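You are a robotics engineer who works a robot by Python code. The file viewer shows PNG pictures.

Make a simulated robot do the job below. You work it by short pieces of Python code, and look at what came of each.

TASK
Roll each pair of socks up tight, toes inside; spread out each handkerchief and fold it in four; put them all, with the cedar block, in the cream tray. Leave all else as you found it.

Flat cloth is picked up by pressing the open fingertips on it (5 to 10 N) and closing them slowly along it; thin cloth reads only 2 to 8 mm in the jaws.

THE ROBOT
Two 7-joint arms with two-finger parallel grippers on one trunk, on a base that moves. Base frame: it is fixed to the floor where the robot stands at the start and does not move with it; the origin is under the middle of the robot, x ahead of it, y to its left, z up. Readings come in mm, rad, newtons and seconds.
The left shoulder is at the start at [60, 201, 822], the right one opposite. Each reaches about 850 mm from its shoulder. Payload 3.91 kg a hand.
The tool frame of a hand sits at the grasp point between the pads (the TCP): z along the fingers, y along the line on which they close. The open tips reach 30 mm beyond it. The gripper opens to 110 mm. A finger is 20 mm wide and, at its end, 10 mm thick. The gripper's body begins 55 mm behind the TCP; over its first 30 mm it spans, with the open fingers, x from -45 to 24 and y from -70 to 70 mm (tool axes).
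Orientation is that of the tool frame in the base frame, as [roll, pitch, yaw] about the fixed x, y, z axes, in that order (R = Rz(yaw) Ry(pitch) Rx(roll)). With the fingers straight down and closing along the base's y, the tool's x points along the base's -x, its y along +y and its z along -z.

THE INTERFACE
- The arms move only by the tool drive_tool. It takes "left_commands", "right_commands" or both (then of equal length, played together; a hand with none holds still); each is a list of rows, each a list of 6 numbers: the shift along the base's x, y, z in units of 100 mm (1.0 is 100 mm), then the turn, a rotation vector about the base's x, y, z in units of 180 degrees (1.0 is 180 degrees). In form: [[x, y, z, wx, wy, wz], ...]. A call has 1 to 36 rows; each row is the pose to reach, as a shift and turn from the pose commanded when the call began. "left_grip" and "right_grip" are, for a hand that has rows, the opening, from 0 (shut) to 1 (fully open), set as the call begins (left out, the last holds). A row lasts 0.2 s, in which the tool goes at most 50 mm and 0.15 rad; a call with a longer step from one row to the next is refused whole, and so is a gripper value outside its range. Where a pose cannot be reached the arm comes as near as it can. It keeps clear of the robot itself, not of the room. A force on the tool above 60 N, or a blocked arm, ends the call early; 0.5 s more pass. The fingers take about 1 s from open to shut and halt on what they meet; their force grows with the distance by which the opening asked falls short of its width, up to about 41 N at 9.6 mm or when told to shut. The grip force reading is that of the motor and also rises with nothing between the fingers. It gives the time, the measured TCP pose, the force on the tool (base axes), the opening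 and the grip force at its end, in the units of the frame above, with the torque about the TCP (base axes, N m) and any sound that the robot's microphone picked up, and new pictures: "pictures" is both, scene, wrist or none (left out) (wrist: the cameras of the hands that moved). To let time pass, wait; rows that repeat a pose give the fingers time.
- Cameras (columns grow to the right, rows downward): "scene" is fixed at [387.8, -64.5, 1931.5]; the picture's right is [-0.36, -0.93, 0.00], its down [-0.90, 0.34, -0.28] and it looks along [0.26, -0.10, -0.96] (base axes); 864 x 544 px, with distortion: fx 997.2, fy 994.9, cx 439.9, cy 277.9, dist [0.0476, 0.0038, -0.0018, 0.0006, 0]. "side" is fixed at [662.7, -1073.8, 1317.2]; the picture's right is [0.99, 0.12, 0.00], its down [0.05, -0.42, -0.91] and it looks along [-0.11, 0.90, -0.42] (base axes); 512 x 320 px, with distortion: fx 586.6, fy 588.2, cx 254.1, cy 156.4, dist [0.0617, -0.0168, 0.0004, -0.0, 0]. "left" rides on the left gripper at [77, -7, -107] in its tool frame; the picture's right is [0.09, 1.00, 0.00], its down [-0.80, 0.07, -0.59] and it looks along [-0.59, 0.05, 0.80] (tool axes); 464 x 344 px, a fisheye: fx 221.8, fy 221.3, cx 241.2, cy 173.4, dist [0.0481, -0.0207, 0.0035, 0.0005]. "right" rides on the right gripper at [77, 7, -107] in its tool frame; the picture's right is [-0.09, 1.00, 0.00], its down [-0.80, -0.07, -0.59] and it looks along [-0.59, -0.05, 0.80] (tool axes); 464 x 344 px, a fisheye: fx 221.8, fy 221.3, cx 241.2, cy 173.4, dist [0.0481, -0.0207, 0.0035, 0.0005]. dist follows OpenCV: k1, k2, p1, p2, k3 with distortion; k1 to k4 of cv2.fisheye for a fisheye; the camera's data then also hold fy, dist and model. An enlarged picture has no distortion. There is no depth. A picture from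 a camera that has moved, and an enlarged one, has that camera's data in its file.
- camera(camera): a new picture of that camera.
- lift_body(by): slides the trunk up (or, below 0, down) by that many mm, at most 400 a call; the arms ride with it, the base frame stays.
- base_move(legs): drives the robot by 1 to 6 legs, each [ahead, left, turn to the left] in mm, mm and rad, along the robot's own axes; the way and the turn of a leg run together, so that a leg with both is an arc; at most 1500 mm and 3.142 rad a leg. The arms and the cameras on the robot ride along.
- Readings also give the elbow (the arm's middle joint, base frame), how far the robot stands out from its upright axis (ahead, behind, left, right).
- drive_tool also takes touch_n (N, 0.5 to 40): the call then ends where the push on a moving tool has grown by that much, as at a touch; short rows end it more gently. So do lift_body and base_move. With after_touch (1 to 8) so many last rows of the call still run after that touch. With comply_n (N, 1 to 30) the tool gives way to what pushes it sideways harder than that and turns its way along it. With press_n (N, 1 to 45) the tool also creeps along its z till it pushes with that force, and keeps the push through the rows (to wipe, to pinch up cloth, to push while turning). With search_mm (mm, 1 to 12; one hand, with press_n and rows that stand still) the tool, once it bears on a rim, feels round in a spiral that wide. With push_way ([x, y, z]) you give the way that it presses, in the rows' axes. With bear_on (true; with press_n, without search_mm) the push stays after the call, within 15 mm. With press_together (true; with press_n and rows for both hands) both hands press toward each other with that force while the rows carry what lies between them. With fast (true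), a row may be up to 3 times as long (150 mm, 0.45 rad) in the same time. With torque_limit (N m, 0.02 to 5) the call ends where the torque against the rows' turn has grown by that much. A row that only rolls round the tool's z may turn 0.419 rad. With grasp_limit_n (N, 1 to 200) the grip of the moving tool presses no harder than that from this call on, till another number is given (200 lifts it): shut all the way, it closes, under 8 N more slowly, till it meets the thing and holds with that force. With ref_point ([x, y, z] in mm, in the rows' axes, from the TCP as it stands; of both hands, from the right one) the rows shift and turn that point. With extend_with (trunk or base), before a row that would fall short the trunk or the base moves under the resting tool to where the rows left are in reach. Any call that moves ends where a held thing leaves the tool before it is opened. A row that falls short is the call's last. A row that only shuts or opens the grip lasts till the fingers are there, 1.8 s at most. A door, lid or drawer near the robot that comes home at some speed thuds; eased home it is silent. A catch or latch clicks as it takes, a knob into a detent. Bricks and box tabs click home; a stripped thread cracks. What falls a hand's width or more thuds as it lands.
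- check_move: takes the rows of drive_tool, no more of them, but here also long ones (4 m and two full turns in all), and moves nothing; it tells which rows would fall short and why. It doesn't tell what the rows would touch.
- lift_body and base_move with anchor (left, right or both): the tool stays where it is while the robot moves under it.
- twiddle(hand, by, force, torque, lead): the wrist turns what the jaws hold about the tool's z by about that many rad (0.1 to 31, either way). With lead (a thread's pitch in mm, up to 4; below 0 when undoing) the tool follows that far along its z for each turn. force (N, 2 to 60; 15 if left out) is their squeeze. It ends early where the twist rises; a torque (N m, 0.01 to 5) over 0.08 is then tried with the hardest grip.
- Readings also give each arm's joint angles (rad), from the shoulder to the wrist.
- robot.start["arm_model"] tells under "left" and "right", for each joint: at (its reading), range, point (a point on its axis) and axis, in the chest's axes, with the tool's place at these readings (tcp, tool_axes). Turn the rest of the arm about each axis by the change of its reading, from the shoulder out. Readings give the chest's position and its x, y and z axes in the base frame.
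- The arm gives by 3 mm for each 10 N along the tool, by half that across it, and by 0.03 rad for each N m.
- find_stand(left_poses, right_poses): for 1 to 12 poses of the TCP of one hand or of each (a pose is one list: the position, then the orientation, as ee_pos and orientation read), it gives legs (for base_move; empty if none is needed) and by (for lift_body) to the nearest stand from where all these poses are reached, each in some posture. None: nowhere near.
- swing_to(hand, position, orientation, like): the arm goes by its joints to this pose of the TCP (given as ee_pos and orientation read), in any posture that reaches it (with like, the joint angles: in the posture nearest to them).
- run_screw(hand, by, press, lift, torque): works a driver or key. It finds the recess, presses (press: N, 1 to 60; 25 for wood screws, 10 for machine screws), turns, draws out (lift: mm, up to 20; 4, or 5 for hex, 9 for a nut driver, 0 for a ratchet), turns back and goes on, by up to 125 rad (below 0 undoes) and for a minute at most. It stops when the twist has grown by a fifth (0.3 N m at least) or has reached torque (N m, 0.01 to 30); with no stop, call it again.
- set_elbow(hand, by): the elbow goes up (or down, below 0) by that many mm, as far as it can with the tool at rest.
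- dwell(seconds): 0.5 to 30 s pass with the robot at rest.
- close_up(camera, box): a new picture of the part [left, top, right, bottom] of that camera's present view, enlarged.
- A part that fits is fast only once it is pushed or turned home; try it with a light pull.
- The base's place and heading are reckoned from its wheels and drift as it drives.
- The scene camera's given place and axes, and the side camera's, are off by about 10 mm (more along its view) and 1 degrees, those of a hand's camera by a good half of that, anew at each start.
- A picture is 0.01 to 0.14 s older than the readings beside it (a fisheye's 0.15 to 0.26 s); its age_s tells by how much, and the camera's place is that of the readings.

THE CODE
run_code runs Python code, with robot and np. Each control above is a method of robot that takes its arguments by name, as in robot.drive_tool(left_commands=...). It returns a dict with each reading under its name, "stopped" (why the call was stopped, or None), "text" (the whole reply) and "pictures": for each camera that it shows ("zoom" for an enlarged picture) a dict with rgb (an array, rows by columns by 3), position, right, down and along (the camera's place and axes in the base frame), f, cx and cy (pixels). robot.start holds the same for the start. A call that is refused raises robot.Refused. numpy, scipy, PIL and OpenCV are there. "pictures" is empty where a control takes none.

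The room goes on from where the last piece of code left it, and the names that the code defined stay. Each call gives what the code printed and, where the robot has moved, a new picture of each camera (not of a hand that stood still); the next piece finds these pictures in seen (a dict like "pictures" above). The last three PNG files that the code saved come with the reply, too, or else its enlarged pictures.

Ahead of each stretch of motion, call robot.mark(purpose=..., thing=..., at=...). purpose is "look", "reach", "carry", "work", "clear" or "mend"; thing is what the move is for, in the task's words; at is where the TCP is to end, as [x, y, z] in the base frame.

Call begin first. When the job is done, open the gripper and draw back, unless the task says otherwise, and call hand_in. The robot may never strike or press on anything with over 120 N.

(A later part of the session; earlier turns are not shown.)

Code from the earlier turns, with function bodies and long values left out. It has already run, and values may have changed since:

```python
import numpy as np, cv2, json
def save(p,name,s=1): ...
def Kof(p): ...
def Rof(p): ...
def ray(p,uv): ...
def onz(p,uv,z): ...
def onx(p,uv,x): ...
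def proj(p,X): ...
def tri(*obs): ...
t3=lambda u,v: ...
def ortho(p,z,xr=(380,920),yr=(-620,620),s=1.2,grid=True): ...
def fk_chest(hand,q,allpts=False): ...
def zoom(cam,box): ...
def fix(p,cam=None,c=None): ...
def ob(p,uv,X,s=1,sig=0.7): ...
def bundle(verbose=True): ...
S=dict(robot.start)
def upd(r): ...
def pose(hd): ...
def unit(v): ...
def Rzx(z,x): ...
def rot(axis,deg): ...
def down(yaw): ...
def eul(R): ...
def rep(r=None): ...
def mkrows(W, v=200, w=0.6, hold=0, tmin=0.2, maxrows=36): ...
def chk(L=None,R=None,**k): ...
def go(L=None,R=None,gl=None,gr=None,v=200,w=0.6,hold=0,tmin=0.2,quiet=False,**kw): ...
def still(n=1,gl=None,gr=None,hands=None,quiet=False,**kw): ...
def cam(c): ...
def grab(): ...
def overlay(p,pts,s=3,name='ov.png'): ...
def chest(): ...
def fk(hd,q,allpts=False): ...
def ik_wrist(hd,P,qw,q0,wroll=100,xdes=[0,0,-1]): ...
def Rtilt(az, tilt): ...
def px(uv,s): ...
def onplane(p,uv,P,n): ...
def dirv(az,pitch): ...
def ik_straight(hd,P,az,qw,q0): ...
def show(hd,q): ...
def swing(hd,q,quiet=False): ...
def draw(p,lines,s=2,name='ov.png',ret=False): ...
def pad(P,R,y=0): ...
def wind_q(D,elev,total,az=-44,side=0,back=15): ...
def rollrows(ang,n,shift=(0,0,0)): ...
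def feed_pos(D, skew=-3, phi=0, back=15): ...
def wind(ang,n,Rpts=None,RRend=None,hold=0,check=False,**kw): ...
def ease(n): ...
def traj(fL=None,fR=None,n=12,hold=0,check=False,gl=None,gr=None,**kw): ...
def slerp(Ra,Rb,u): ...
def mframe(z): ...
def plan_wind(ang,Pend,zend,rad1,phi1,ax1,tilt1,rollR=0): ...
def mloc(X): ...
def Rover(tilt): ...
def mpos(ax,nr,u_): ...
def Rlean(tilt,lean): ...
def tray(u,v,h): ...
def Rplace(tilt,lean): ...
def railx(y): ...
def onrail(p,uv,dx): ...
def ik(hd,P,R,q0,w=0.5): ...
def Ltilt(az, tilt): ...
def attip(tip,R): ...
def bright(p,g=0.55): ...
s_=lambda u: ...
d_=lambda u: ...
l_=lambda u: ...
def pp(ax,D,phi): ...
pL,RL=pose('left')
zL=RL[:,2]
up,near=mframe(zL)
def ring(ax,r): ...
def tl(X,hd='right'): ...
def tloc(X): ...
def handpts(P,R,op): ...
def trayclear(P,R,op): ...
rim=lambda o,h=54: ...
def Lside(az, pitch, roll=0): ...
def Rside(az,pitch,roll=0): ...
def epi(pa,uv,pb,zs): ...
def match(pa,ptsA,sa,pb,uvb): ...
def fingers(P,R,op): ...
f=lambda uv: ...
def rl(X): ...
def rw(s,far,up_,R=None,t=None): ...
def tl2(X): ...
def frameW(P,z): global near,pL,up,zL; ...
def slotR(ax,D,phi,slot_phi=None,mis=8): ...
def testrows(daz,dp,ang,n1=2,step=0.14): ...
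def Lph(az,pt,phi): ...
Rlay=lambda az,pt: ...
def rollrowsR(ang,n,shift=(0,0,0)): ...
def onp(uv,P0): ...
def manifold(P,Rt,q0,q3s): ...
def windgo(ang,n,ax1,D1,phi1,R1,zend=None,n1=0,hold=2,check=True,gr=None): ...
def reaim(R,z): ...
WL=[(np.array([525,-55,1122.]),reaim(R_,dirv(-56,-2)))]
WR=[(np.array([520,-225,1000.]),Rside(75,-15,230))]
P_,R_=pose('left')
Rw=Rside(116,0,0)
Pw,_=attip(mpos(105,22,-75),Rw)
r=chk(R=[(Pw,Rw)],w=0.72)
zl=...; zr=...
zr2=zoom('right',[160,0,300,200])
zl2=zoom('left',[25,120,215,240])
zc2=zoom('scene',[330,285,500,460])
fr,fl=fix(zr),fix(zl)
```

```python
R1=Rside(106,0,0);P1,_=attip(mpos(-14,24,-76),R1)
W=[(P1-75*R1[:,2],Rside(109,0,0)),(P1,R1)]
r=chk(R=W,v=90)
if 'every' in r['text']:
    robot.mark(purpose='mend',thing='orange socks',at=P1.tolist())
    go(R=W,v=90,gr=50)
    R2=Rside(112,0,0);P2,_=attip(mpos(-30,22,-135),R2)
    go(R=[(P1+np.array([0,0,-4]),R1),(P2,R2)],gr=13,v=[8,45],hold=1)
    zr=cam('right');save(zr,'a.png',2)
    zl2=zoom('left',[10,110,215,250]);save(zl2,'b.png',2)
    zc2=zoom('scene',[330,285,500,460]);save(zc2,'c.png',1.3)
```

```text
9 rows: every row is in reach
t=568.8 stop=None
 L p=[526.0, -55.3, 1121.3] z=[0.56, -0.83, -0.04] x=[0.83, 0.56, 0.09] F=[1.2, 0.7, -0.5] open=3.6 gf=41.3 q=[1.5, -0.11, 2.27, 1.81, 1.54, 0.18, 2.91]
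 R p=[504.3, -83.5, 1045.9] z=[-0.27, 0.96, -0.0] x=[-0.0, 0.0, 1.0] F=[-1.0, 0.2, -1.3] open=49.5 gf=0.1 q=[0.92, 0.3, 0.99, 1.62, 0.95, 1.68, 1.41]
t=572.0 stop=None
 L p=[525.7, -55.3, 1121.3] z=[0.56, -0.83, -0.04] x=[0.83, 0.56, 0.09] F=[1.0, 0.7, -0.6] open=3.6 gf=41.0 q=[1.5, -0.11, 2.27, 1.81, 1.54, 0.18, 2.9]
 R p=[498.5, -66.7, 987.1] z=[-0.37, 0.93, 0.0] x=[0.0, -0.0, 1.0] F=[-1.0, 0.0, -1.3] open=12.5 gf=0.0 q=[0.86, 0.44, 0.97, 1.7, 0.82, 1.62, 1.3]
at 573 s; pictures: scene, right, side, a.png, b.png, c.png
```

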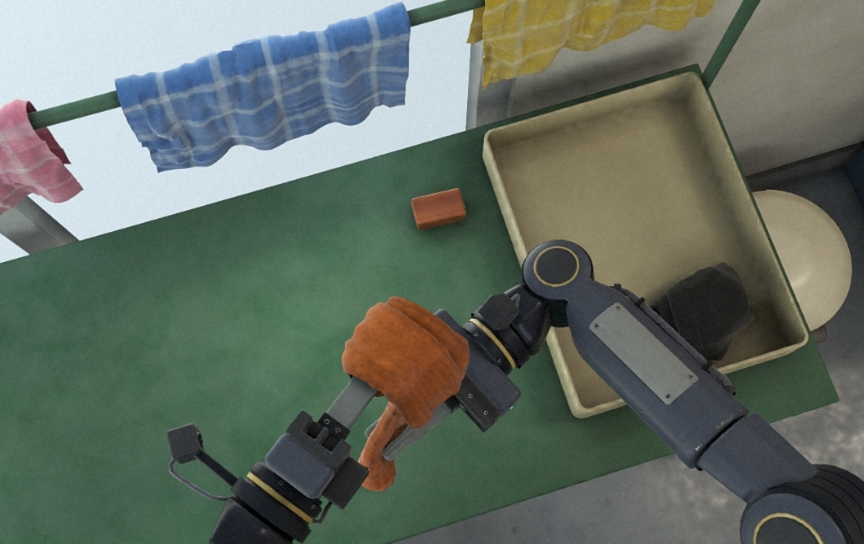

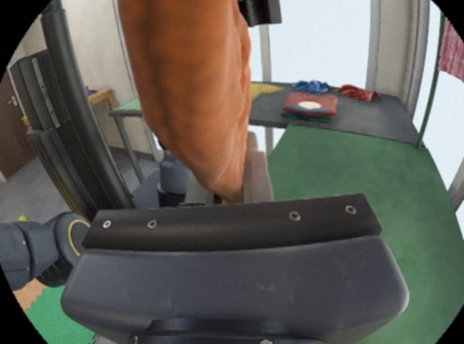

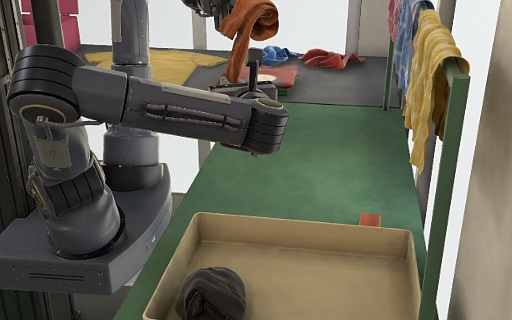

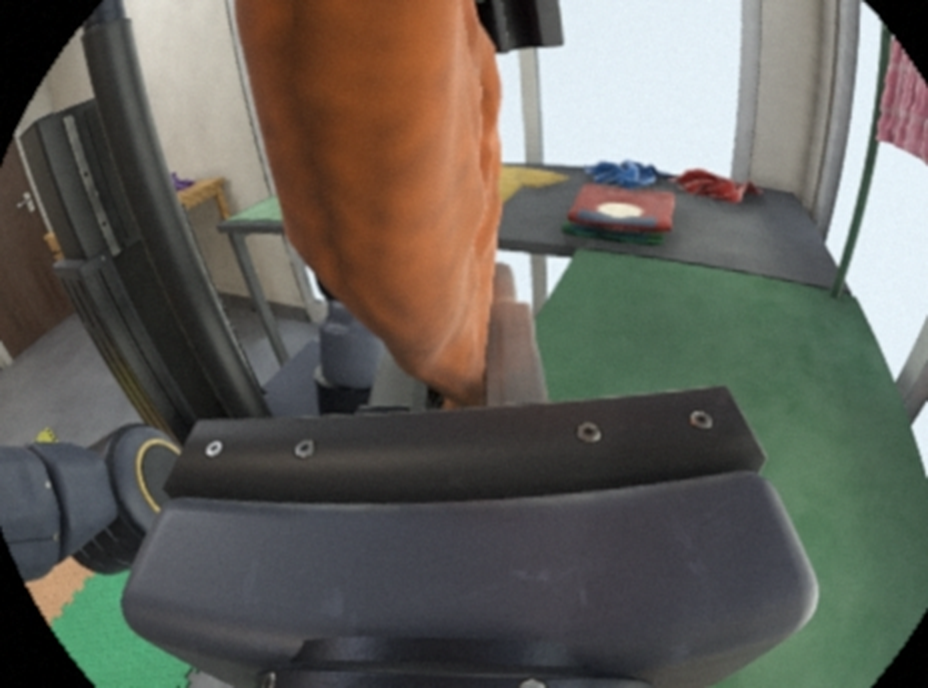

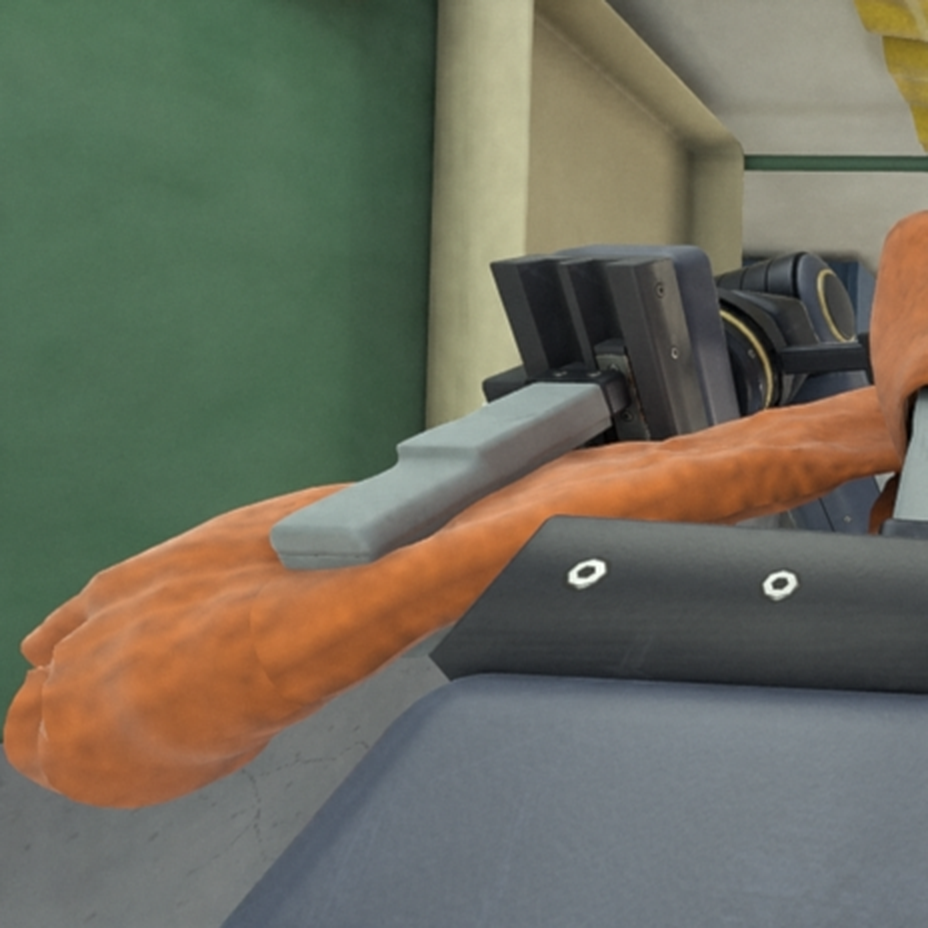

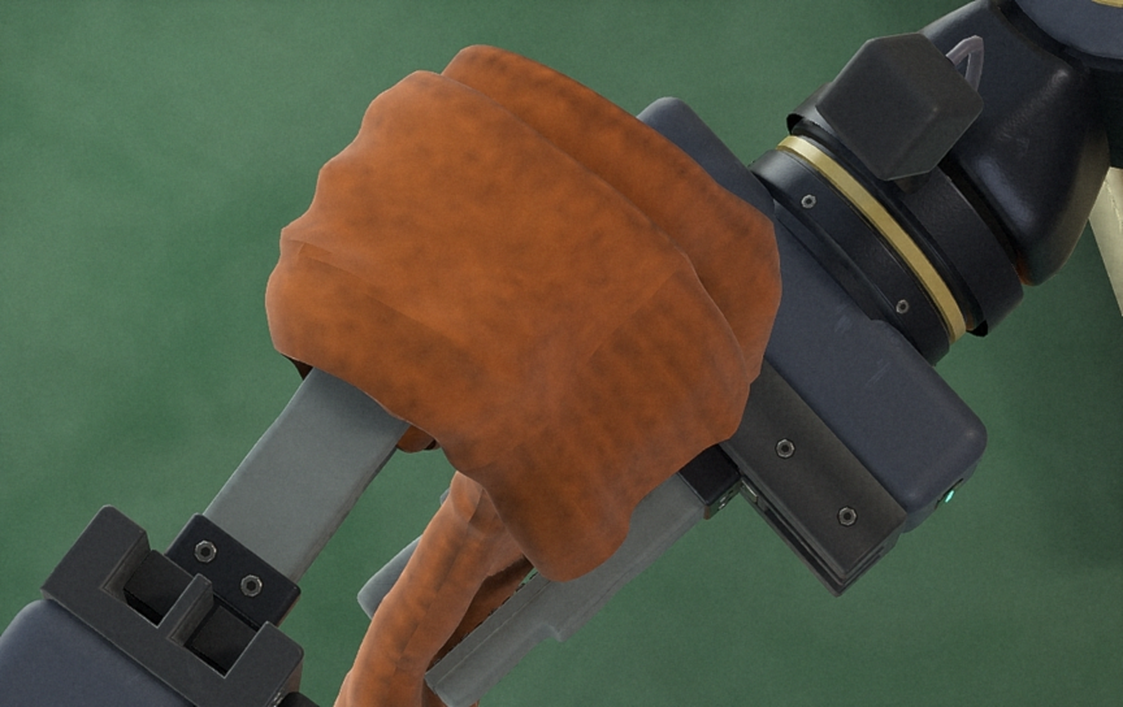

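```python
R2=Rside(113,0,0);P2,_=attip(mpos(-56,22,-167),R2)
robot.mark(purpose='mend',thing='orange socks',at=P2.tolist())
go(R=[(P2,R2)],v=45)
go(R=[(P2,R2)],gr=0,hold=2,grasp_limit_n=200)
zl2=zoom('left',[0,120,215,290]);save(zl2,'b.png',1.6)
zr=cam('right');save(zr,'a.png',2)
def circ(t,l0,r0=24):
    tt=np.radians(t);l=l0-r0*np.radians(t-90)
    ax=np.interp(t,[90,130,180,270,375],[-56,-30,-12,2,10])
    az=np.interp(t,[90,180,270,375],[113,106,110,112])
    roll=-np.interp(t,[90,180,270,375],[0,80,160,238])
    tip=mpos(ax,r0*np.sin(tt)+l*np.cos(tt),r0*np.cos(tt)-l*np.sin(tt))
    return attip(tip,Rside(az,0,roll))
PLh=handpts(*pose('left'),4)
for t in range(90,376,20):
    P,R=circ(t,170);H=handpts(P,R,3);v=H-pL;a=v@zL;rad=np.hypot(v@up,v@near)
    d=np.hypot(np.maximum(0,np.maximum(a-82,-15-a)),np.maximum(0,rad-38));i=d.argmin()
    dl=np.linalg.norm(H[:,None]-PLh[None],axis=2).min()
    print(t,mloc(P+30*R[:,2]),'roll clear %.0f'%d.min(),((H[i]-P)@R).round(0),'L clear %.0f'%dl,'wrist',(P-205*R[:,2]).round(0))
```

```text
t=575.4 stop=None
 L p=[525.8, -55.3, 1121.3] z=[0.56, -0.83, -0.04] x=[0.83, 0.56, 0.09] F=[1.0, 0.9, -0.5] open=3.6 gf=40.6 q=[1.5, -0.11, 2.27, 1.81, 1.54, 0.18, 2.9]
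 R p=[484.1, -44.0, 956.8] z=[-0.4, 0.92, -0.0] x=[0.0, 0.0, 1.0] F=[-1.0, 0.3, -1.4] open=12.5 gf=0.0 q=[0.83, 0.47, 0.96, 1.81, 0.79, 1.54, 1.21]
t=576.4 stop=None
 L p=[525.8, -55.3, 1121.3] z=[0.56, -0.83, -0.04] x=[0.83, 0.56, 0.09] F=[1.1, 0.9, -0.6] open=3.6 gf=40.9 q=[1.5, -0.11, 2.27, 1.81, 1.54, 0.18, 2.9]
 R p=[484.6, -43.7, 957.8] z=[-0.39, 0.92, 0.0] x=[-0.0, -0.0, 1.0] F=[-1.0, 0.3, -1.1] open=2.6 gf=41.3 q=[0.83, 0.47, 0.96, 1.81, 0.79, 1.54, 1.21]
90 [ -56.   24. -170.] roll clear 34 [ 97.  25. -92.] L clear 67 wrist [ 562. -234.  954.]
110 [ -43.  -33. -160.] roll clear 17 [ 97.  25. -92.] L clear 60 wrist [ 611. -215.  963.]
130 [ -30.  -80. -133.] roll clear 0 [ 97.  25. -92.] L clear 52 wrist [ 652. -203.  990.]
150 [ -23. -113.  -93.] roll clear 0 [ 97.  25. -92.] L clear 45 wrist [ 679. -193. 1029.]
170 [ -16. -130.  -47.] roll clear 0 [ 97. -25. -92.] L clear 44 wrist [ 691. -193. 1075.]
190 [ -10. -130.   -1.] roll clear 0 [ 97. -25. -92.] L clear 49 wrist [ 694. -199. 1120.]
210 [  -7. -116.   39.] roll clear 4 [ 97.  25. -92.] L clear 57 wrist [ 688. -210. 1161.]
230 [ -4. -90.  70.] roll clear 15 [ 97.  25. -92.] L clear 68 wrist [ 673. -227. 1191.]
250 [ -1. -58.  89.] roll clear 27 [ 97.  25. -92.] L clear 58 wrist [ 652. -247. 1210.]
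270 [  2. -24.  95.] roll clear 32 [ 24. -30. -55.] L clear 57 wrist [ 629. -268. 1216.]
290 [ 4.  7. 89.] roll clear 31 [ 24. -30. -55.] L clear 58 wrist [ 606. -286. 1210.]
310 [ 5. 32. 75.] roll clear 29 [ 24. -30. -55.] L clear 52 wrist [ 587. -300. 1196.]
330 [ 7. 48. 56.] roll clear 24 [ 10. -12.  30.] L clear 43 wrist [ 575. -309. 1177.]
350 [ 8. 56. 34.] roll clear 15 [ 10. -11.  30.] L clear 38 wrist [ 571. -314. 1155.]
370 [10. 56. 14.] roll clear 7 [ 10. -11.  30.] L clear 32 wrist [ 573. -314. 1135.]
at 576 s; pictures: scene, right, side, b.png, a.png
```

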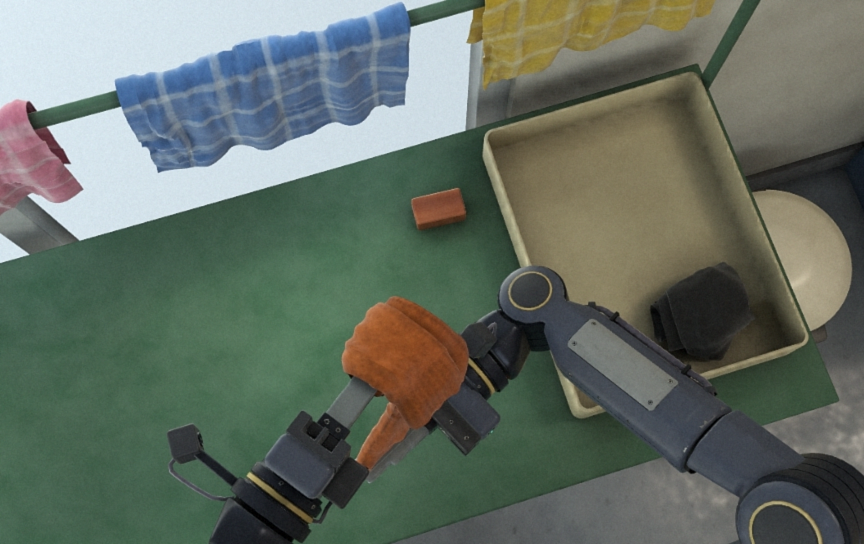

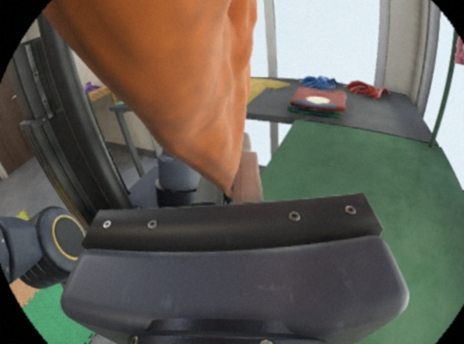

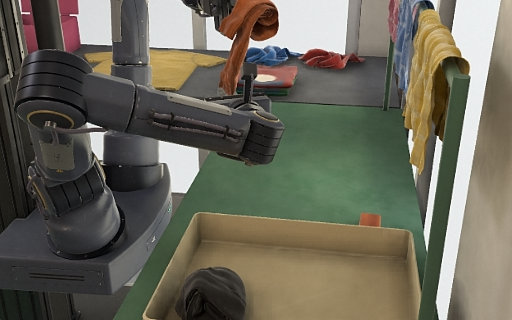

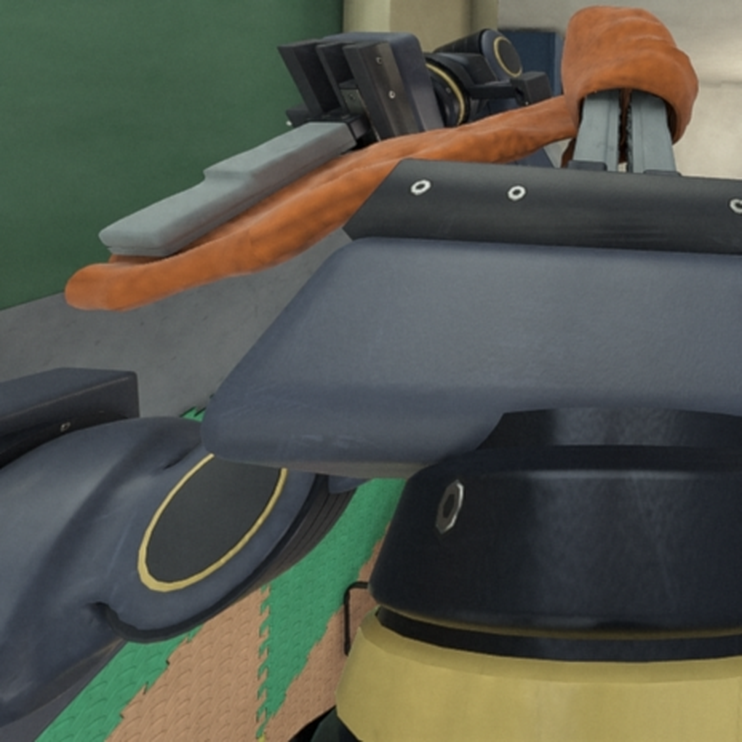

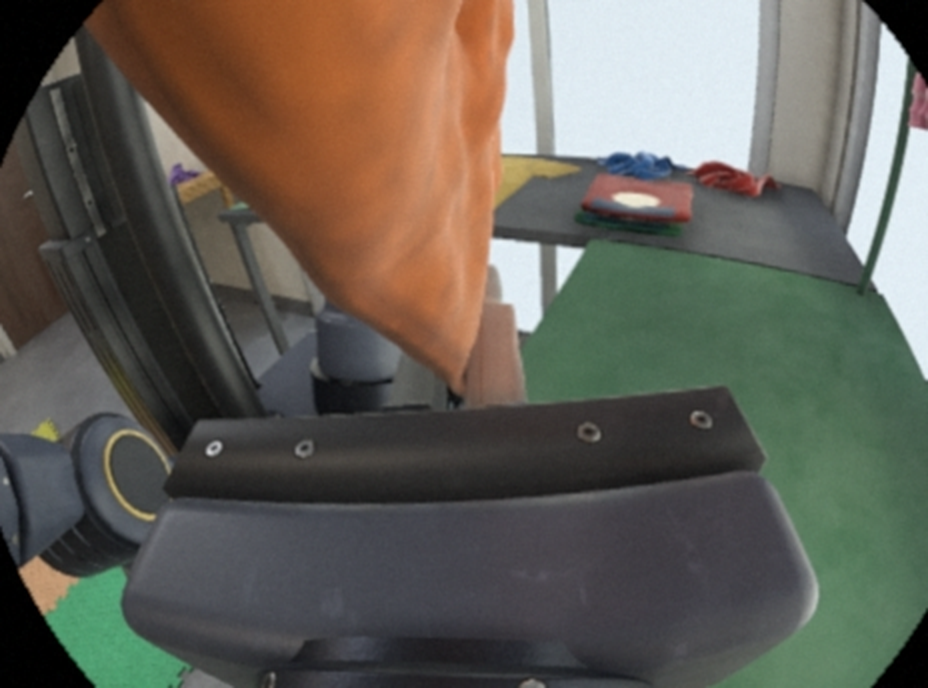

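```python
def circ(t,dl=0,r0=24):
    tt=np.radians(t);l=np.interp(t,[90,150],[166,161])+dl-r0*np.radians(t-90)
    ax=np.interp(t,[90,115,140,180,270,375],[-56,-30,-12,-4,2,8])
    az=np.interp(t,[90,180,270,375],[113,114,113,112])
    roll=-np.interp(t,[90,140,200,270,375],[0,22,80,155,236])
    tip=mpos(ax,r0*np.sin(tt)+l*np.cos(tt),r0*np.cos(tt)-l*np.sin(tt))
    return attip(tip,Rside(az,0,roll))
for t in range(90,376,20):
    P,R=circ(t);H=handpts(P,R,3);v=H-pL;a=v@zL;rad=np.hypot(v@up,v@near)
    d=np.hypot(np.maximum(0,np.maximum(a-82,-15-a)),np.maximum(0,rad-38))
    print(t,mloc(P+30*R[:,2]),'roll clear %.0f'%d.min(),'max x %.0f'%H[:,0].max())
W=[circ(t) for t in (115,140,170,200)]
r=chk(R=W,v=110,w=0.7)
```

```text
90 [ -56.   24. -166.] roll clear 30 max x 604
110 [ -35.  -31. -155.] roll clear 15 max x 663
130 [ -19.  -75. -127.] roll clear 5 max x 709
150 [ -10. -106.  -89.] roll clear 12 max x 741
170 [  -6. -121.  -46.] roll clear 14 max x 758
190 [  -3. -121.   -3.] roll clear 17 max x 761
210 [  -2. -108.   35.] roll clear 19 max x 749
230 [ -1. -84.  63.] roll clear 25 max x 732
250 [  1. -55.  80.] roll clear 24 max x 708
270 [  2. -24.  86.] roll clear 23 max x 681
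290 [ 3.  4. 81.] roll clear 21 max x 659
310 [ 4. 26. 68.] roll clear 19 max x 640
330 [ 5. 40. 51.] roll clear 15 max x 628
350 [ 7. 47. 33.] roll clear 7 max x 624
370 [ 8. 47. 16.] roll clear 0 max x 636
17 rows: every row is in reach
at 576 s; pictures: scene, side
```

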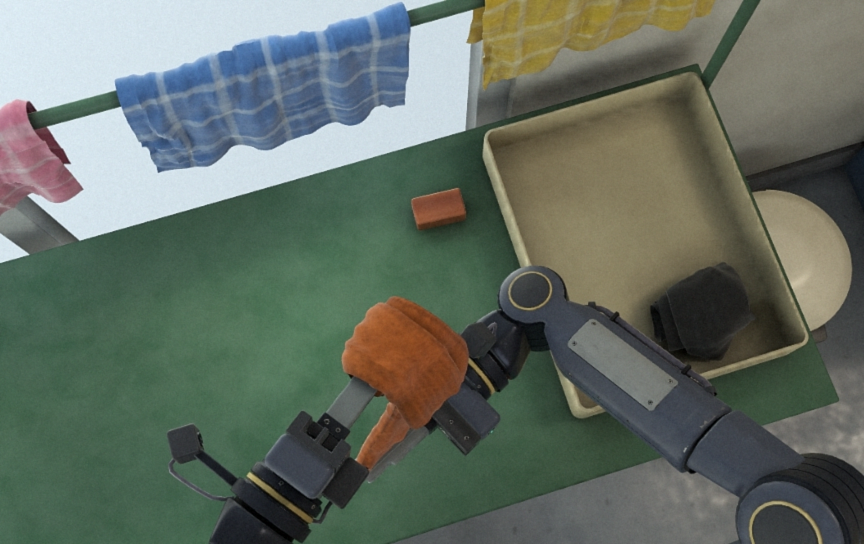

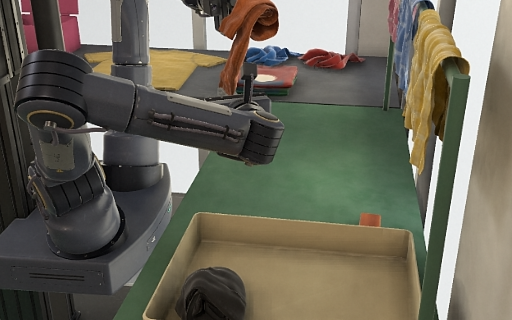

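```python
robot.mark(purpose='work',thing='orange socks',at=W[-1][0].tolist())
go(R=W,v=110,w=0.7,hold=2)
zr=cam('right');save(zr,'a.png',2)
zl=cam('left');save(zl,'b.png',2)
zc2=zoom('scene',[250,180,500,440]);save(zc2,'c.png',1.3)
```

```text
t=580.3 stop=None
 L p=[525.9, -55.1, 1121.4] z=[0.56, -0.83, -0.04] x=[0.83, 0.56, 0.09] F=[1.2, 0.8, -0.5] open=3.6 gf=41.3 q=[1.5, -0.11, 2.27, 1.81, 1.54, 0.18, 2.9]
 R p=[632.3, -16.4, 1138.0] z=[-0.4, 0.91, 0.0] x=[-0.9, -0.4, 0.17] F=[-0.9, 0.5, -1.4] open=2.6 gf=41.5 q=[0.25, 0.84, 1.1, 0.7, 0.51, 1.7, 0.59]
at 580 s; pictures: scene, right, side, a.png, b.png, c.png
```

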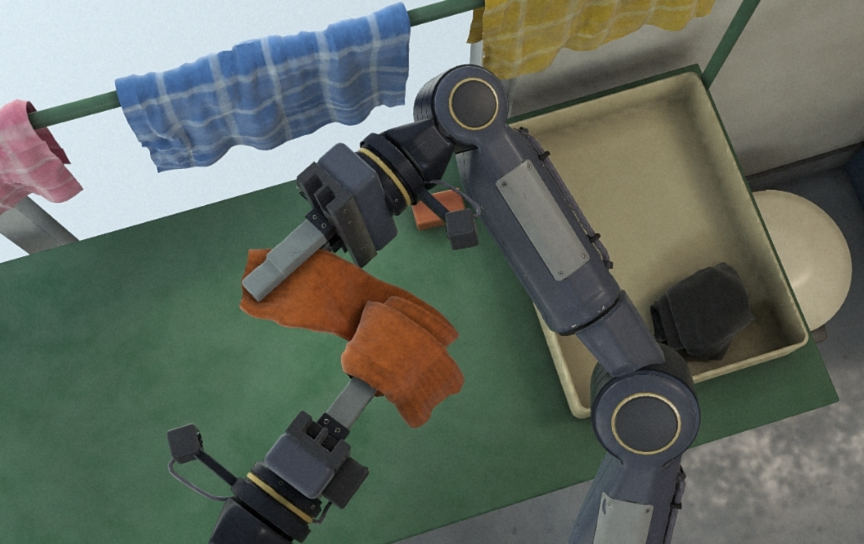

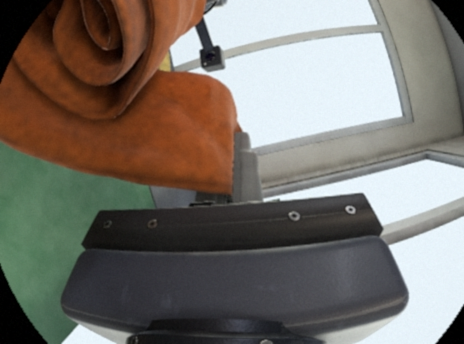

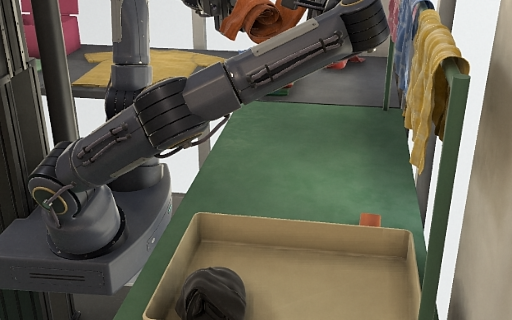

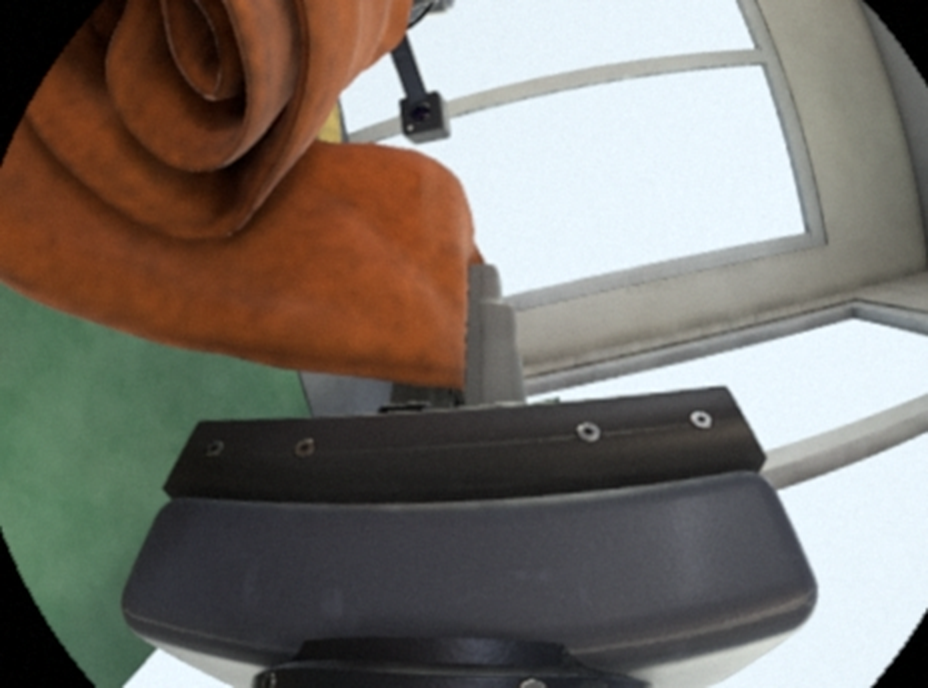

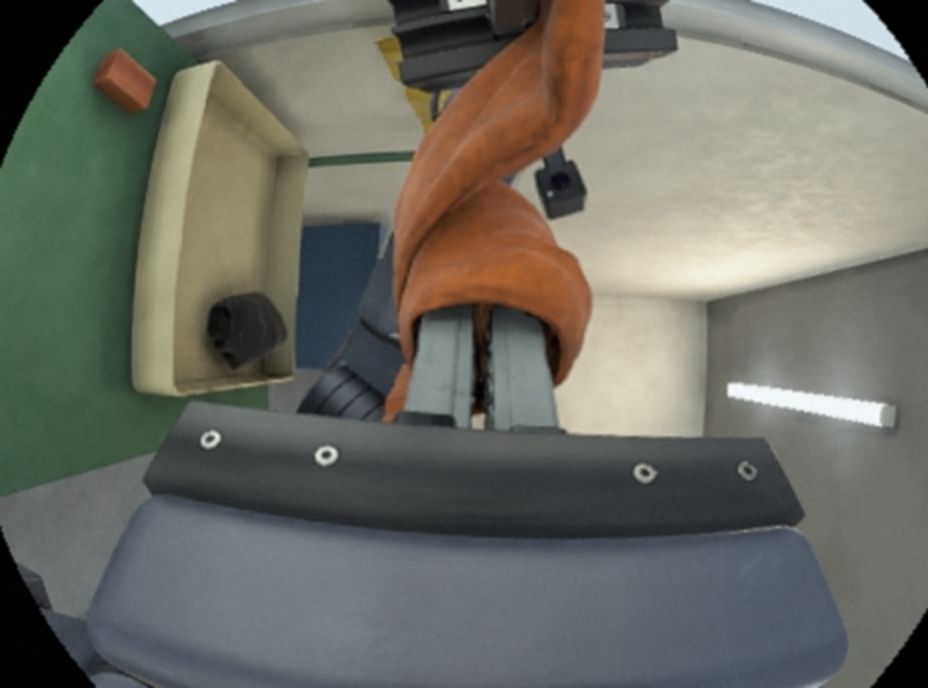

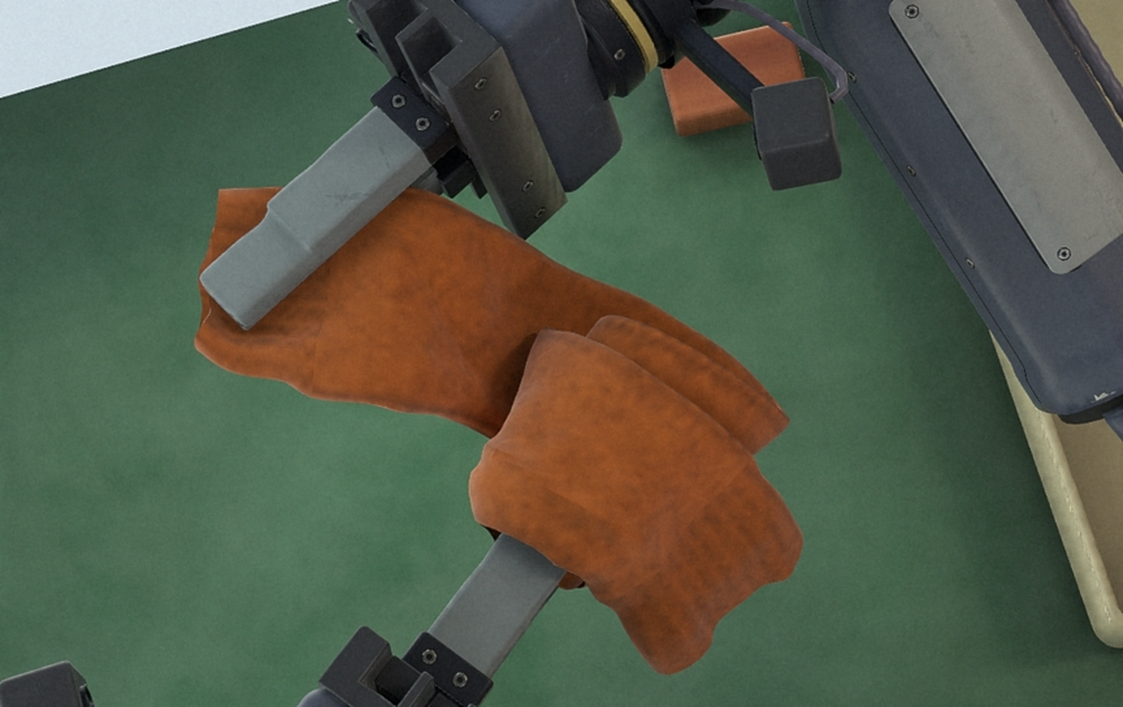

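```python
def circ2(t,dl,ax):
    P,R=circ(t,dl);return P+zL*(ax-mloc(P+30*R[:,2])[0]),R
W=[circ2(230,4,-10),circ2(265,6,-12),circ2(300,7,-10)]
r=chk(R=W,v=100,w=0.7)
if 'every' in r['text']:
    go(R=W,v=100,w=0.7,hold=2)
    zr=cam('right');save(zr,'a.png',2)
    zl=cam('left');save(zl,'b.png',2)
    zc2=zoom('scene',[290,230,510,450]);save(zc2,'c.png',1.3)
```

```text
14 rows: every row is in reach
t=583.7 stop=None
 L p=[525.6, -55.6, 1121.7] z=[0.56, -0.83, -0.04] x=[0.83, 0.55, 0.09] F=[-0.2, 0.0, 0.8] open=4.0 gf=40.9 q=[1.5, -0.11, 2.27, 1.81, 1.55, 0.19, 2.89]
 R p=[517.9, -88.3, 1202.8] z=[-0.39, 0.92, 0.0] x=[-0.03, -0.01, -1.0] F=[0.2, 1.5, -2.5] open=2.6 gf=40.9 q=[0.7, 0.68, 1.64, 1.01, 0.45, 1.6, -0.92]
at 585 s; pictures: scene, right, side, a.png, b.png, c.png
```

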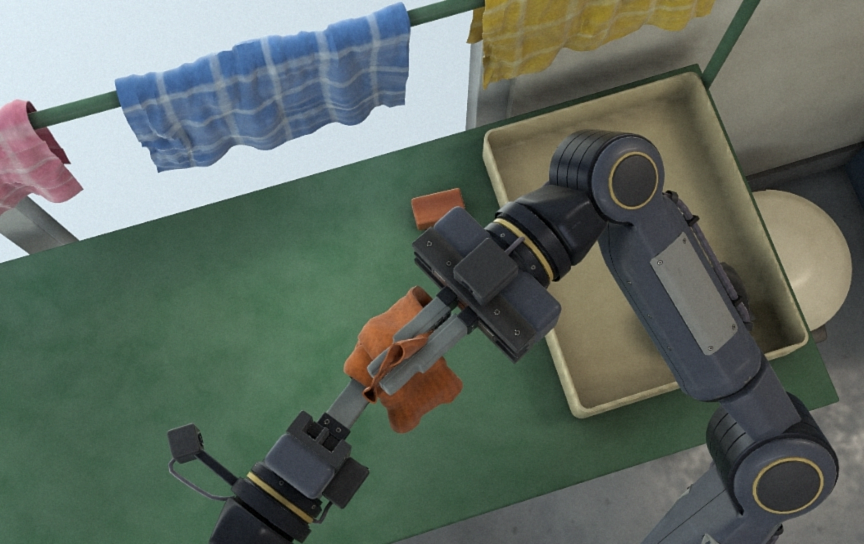

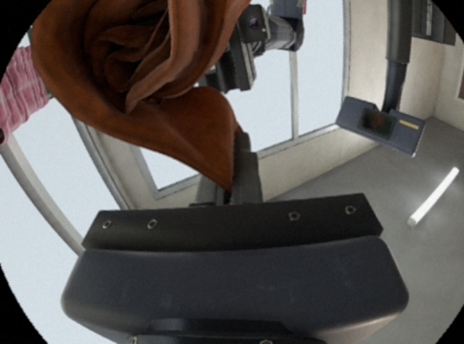

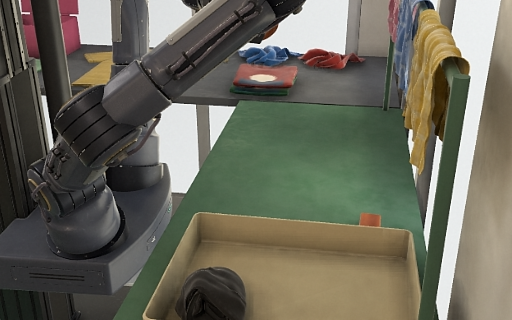

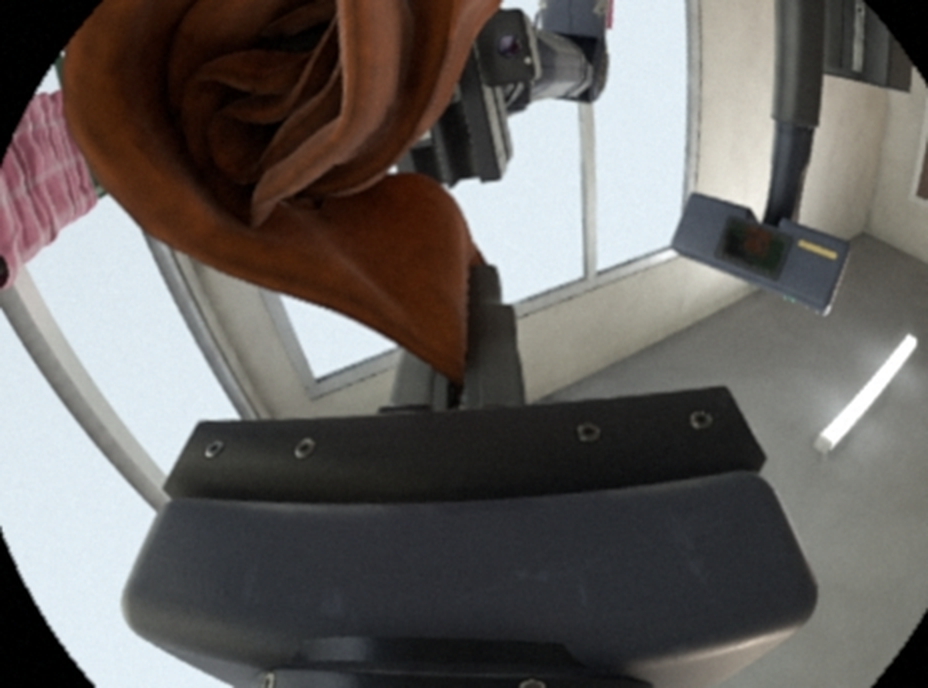

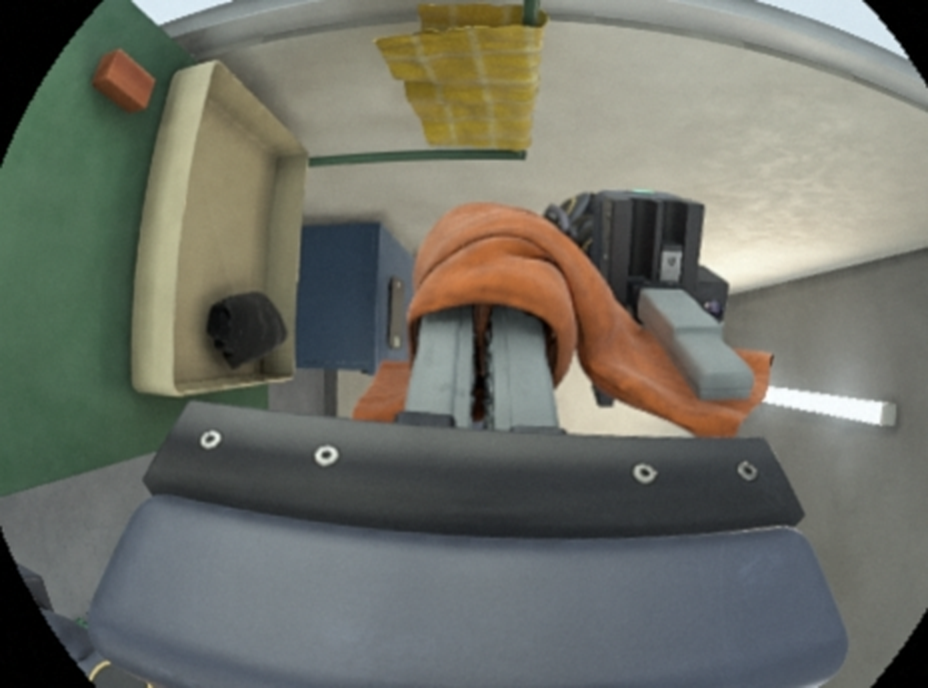

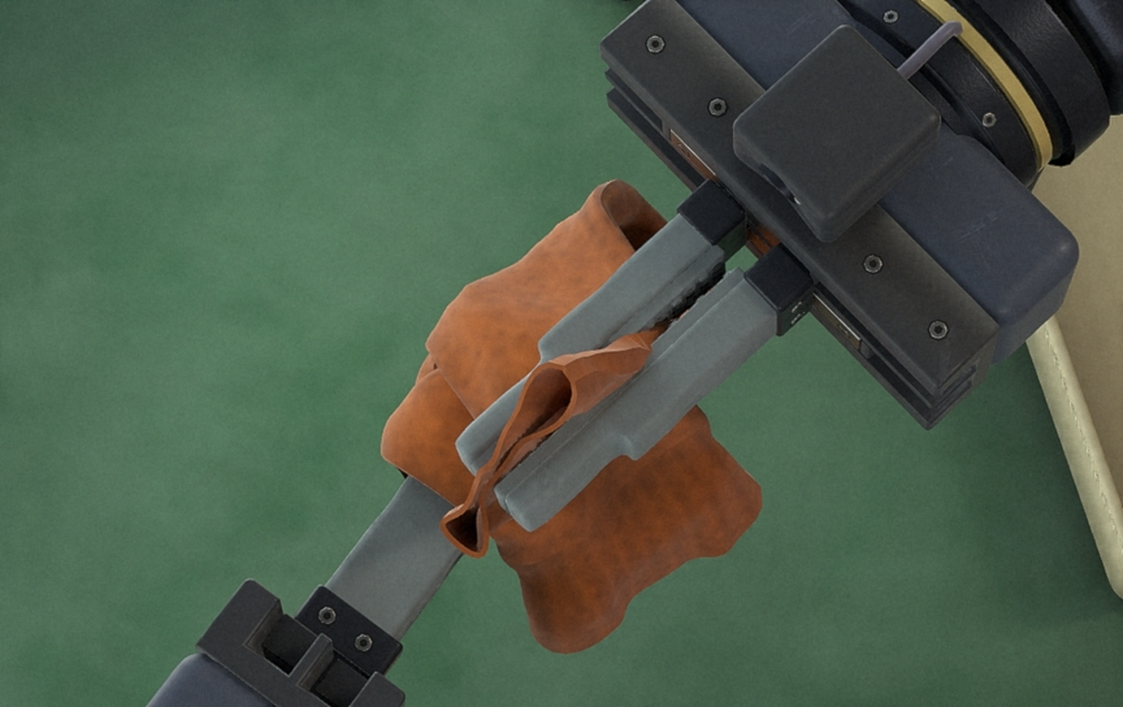

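```python
P_,R_=pose('left')
def circ3(t,back,ax,roll,dl=7,r0=24):
    tt=np.radians(t);l=161+dl-r0*np.radians(t-90-back)
    tip=mpos(ax,r0*np.sin(tt)+l*np.cos(tt),r0*np.cos(tt)-l*np.sin(tt))
    return attip(tip,Rside(112,0,roll))
WR=[circ3(335,18,-10,-210),circ3(375,48,-10,-245),circ3(415,78,-10,-280,dl=3)]
WL=[(P_,R_@rot([0,0,1],b)) for b in (18,48,78)]
for (P,R) in WR:
    H=handpts(P,R,3);v=H-pL;a=v@zL;rad=np.hypot(v@up,v@near)
    d=np.hypot(np.maximum(0,np.maximum(a-95,-15-a)),np.maximum(0,rad-36));print(mloc(P+30*R[:,2]),d.min().round(0))
r=chk(L=WL,R=WR,v=100,w=0.7)
if 'every' in r['text']:
    go(L=WL,R=WR,v=100,w=0.7,hold=2)
    zr=cam('right');save(zr,'a.png',2)
    zl=cam('left');save(zl,'b.png',2)
    zc2=zoom('scene',[320,260,540,480]);save(zc2,'c.png',1.3)
```

```text
[-10.  56.  53.] 26.0
[-10.  73.   5.] 24.0
[-10.  54. -36.] 16.0
15 rows: every row is in reach
t=591.3 stop=None
 L p=[525.9, -55.7, 1121.9] z=[0.56, -0.83, -0.04] x=[0.12, 0.03, 0.99] F=[0.7, 0.7, -1.0] open=3.6 gf=40.3 q=[1.36, -0.13, 2.11, 1.81, 1.55, 0.22, 1.55]
 R p=[484.8, -104.7, 1086.4] z=[-0.37, 0.93, 0.0] x=[0.91, 0.37, 0.18] F=[-0.7, 0.0, -0.9] open=2.6 gf=40.7 q=[0.93, 1.14, 2.13, 1.5, -0.04, 1.4, -2.53]
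at 592 s; pictures: scene, right, left, side, a.png, b.png, c.png
```

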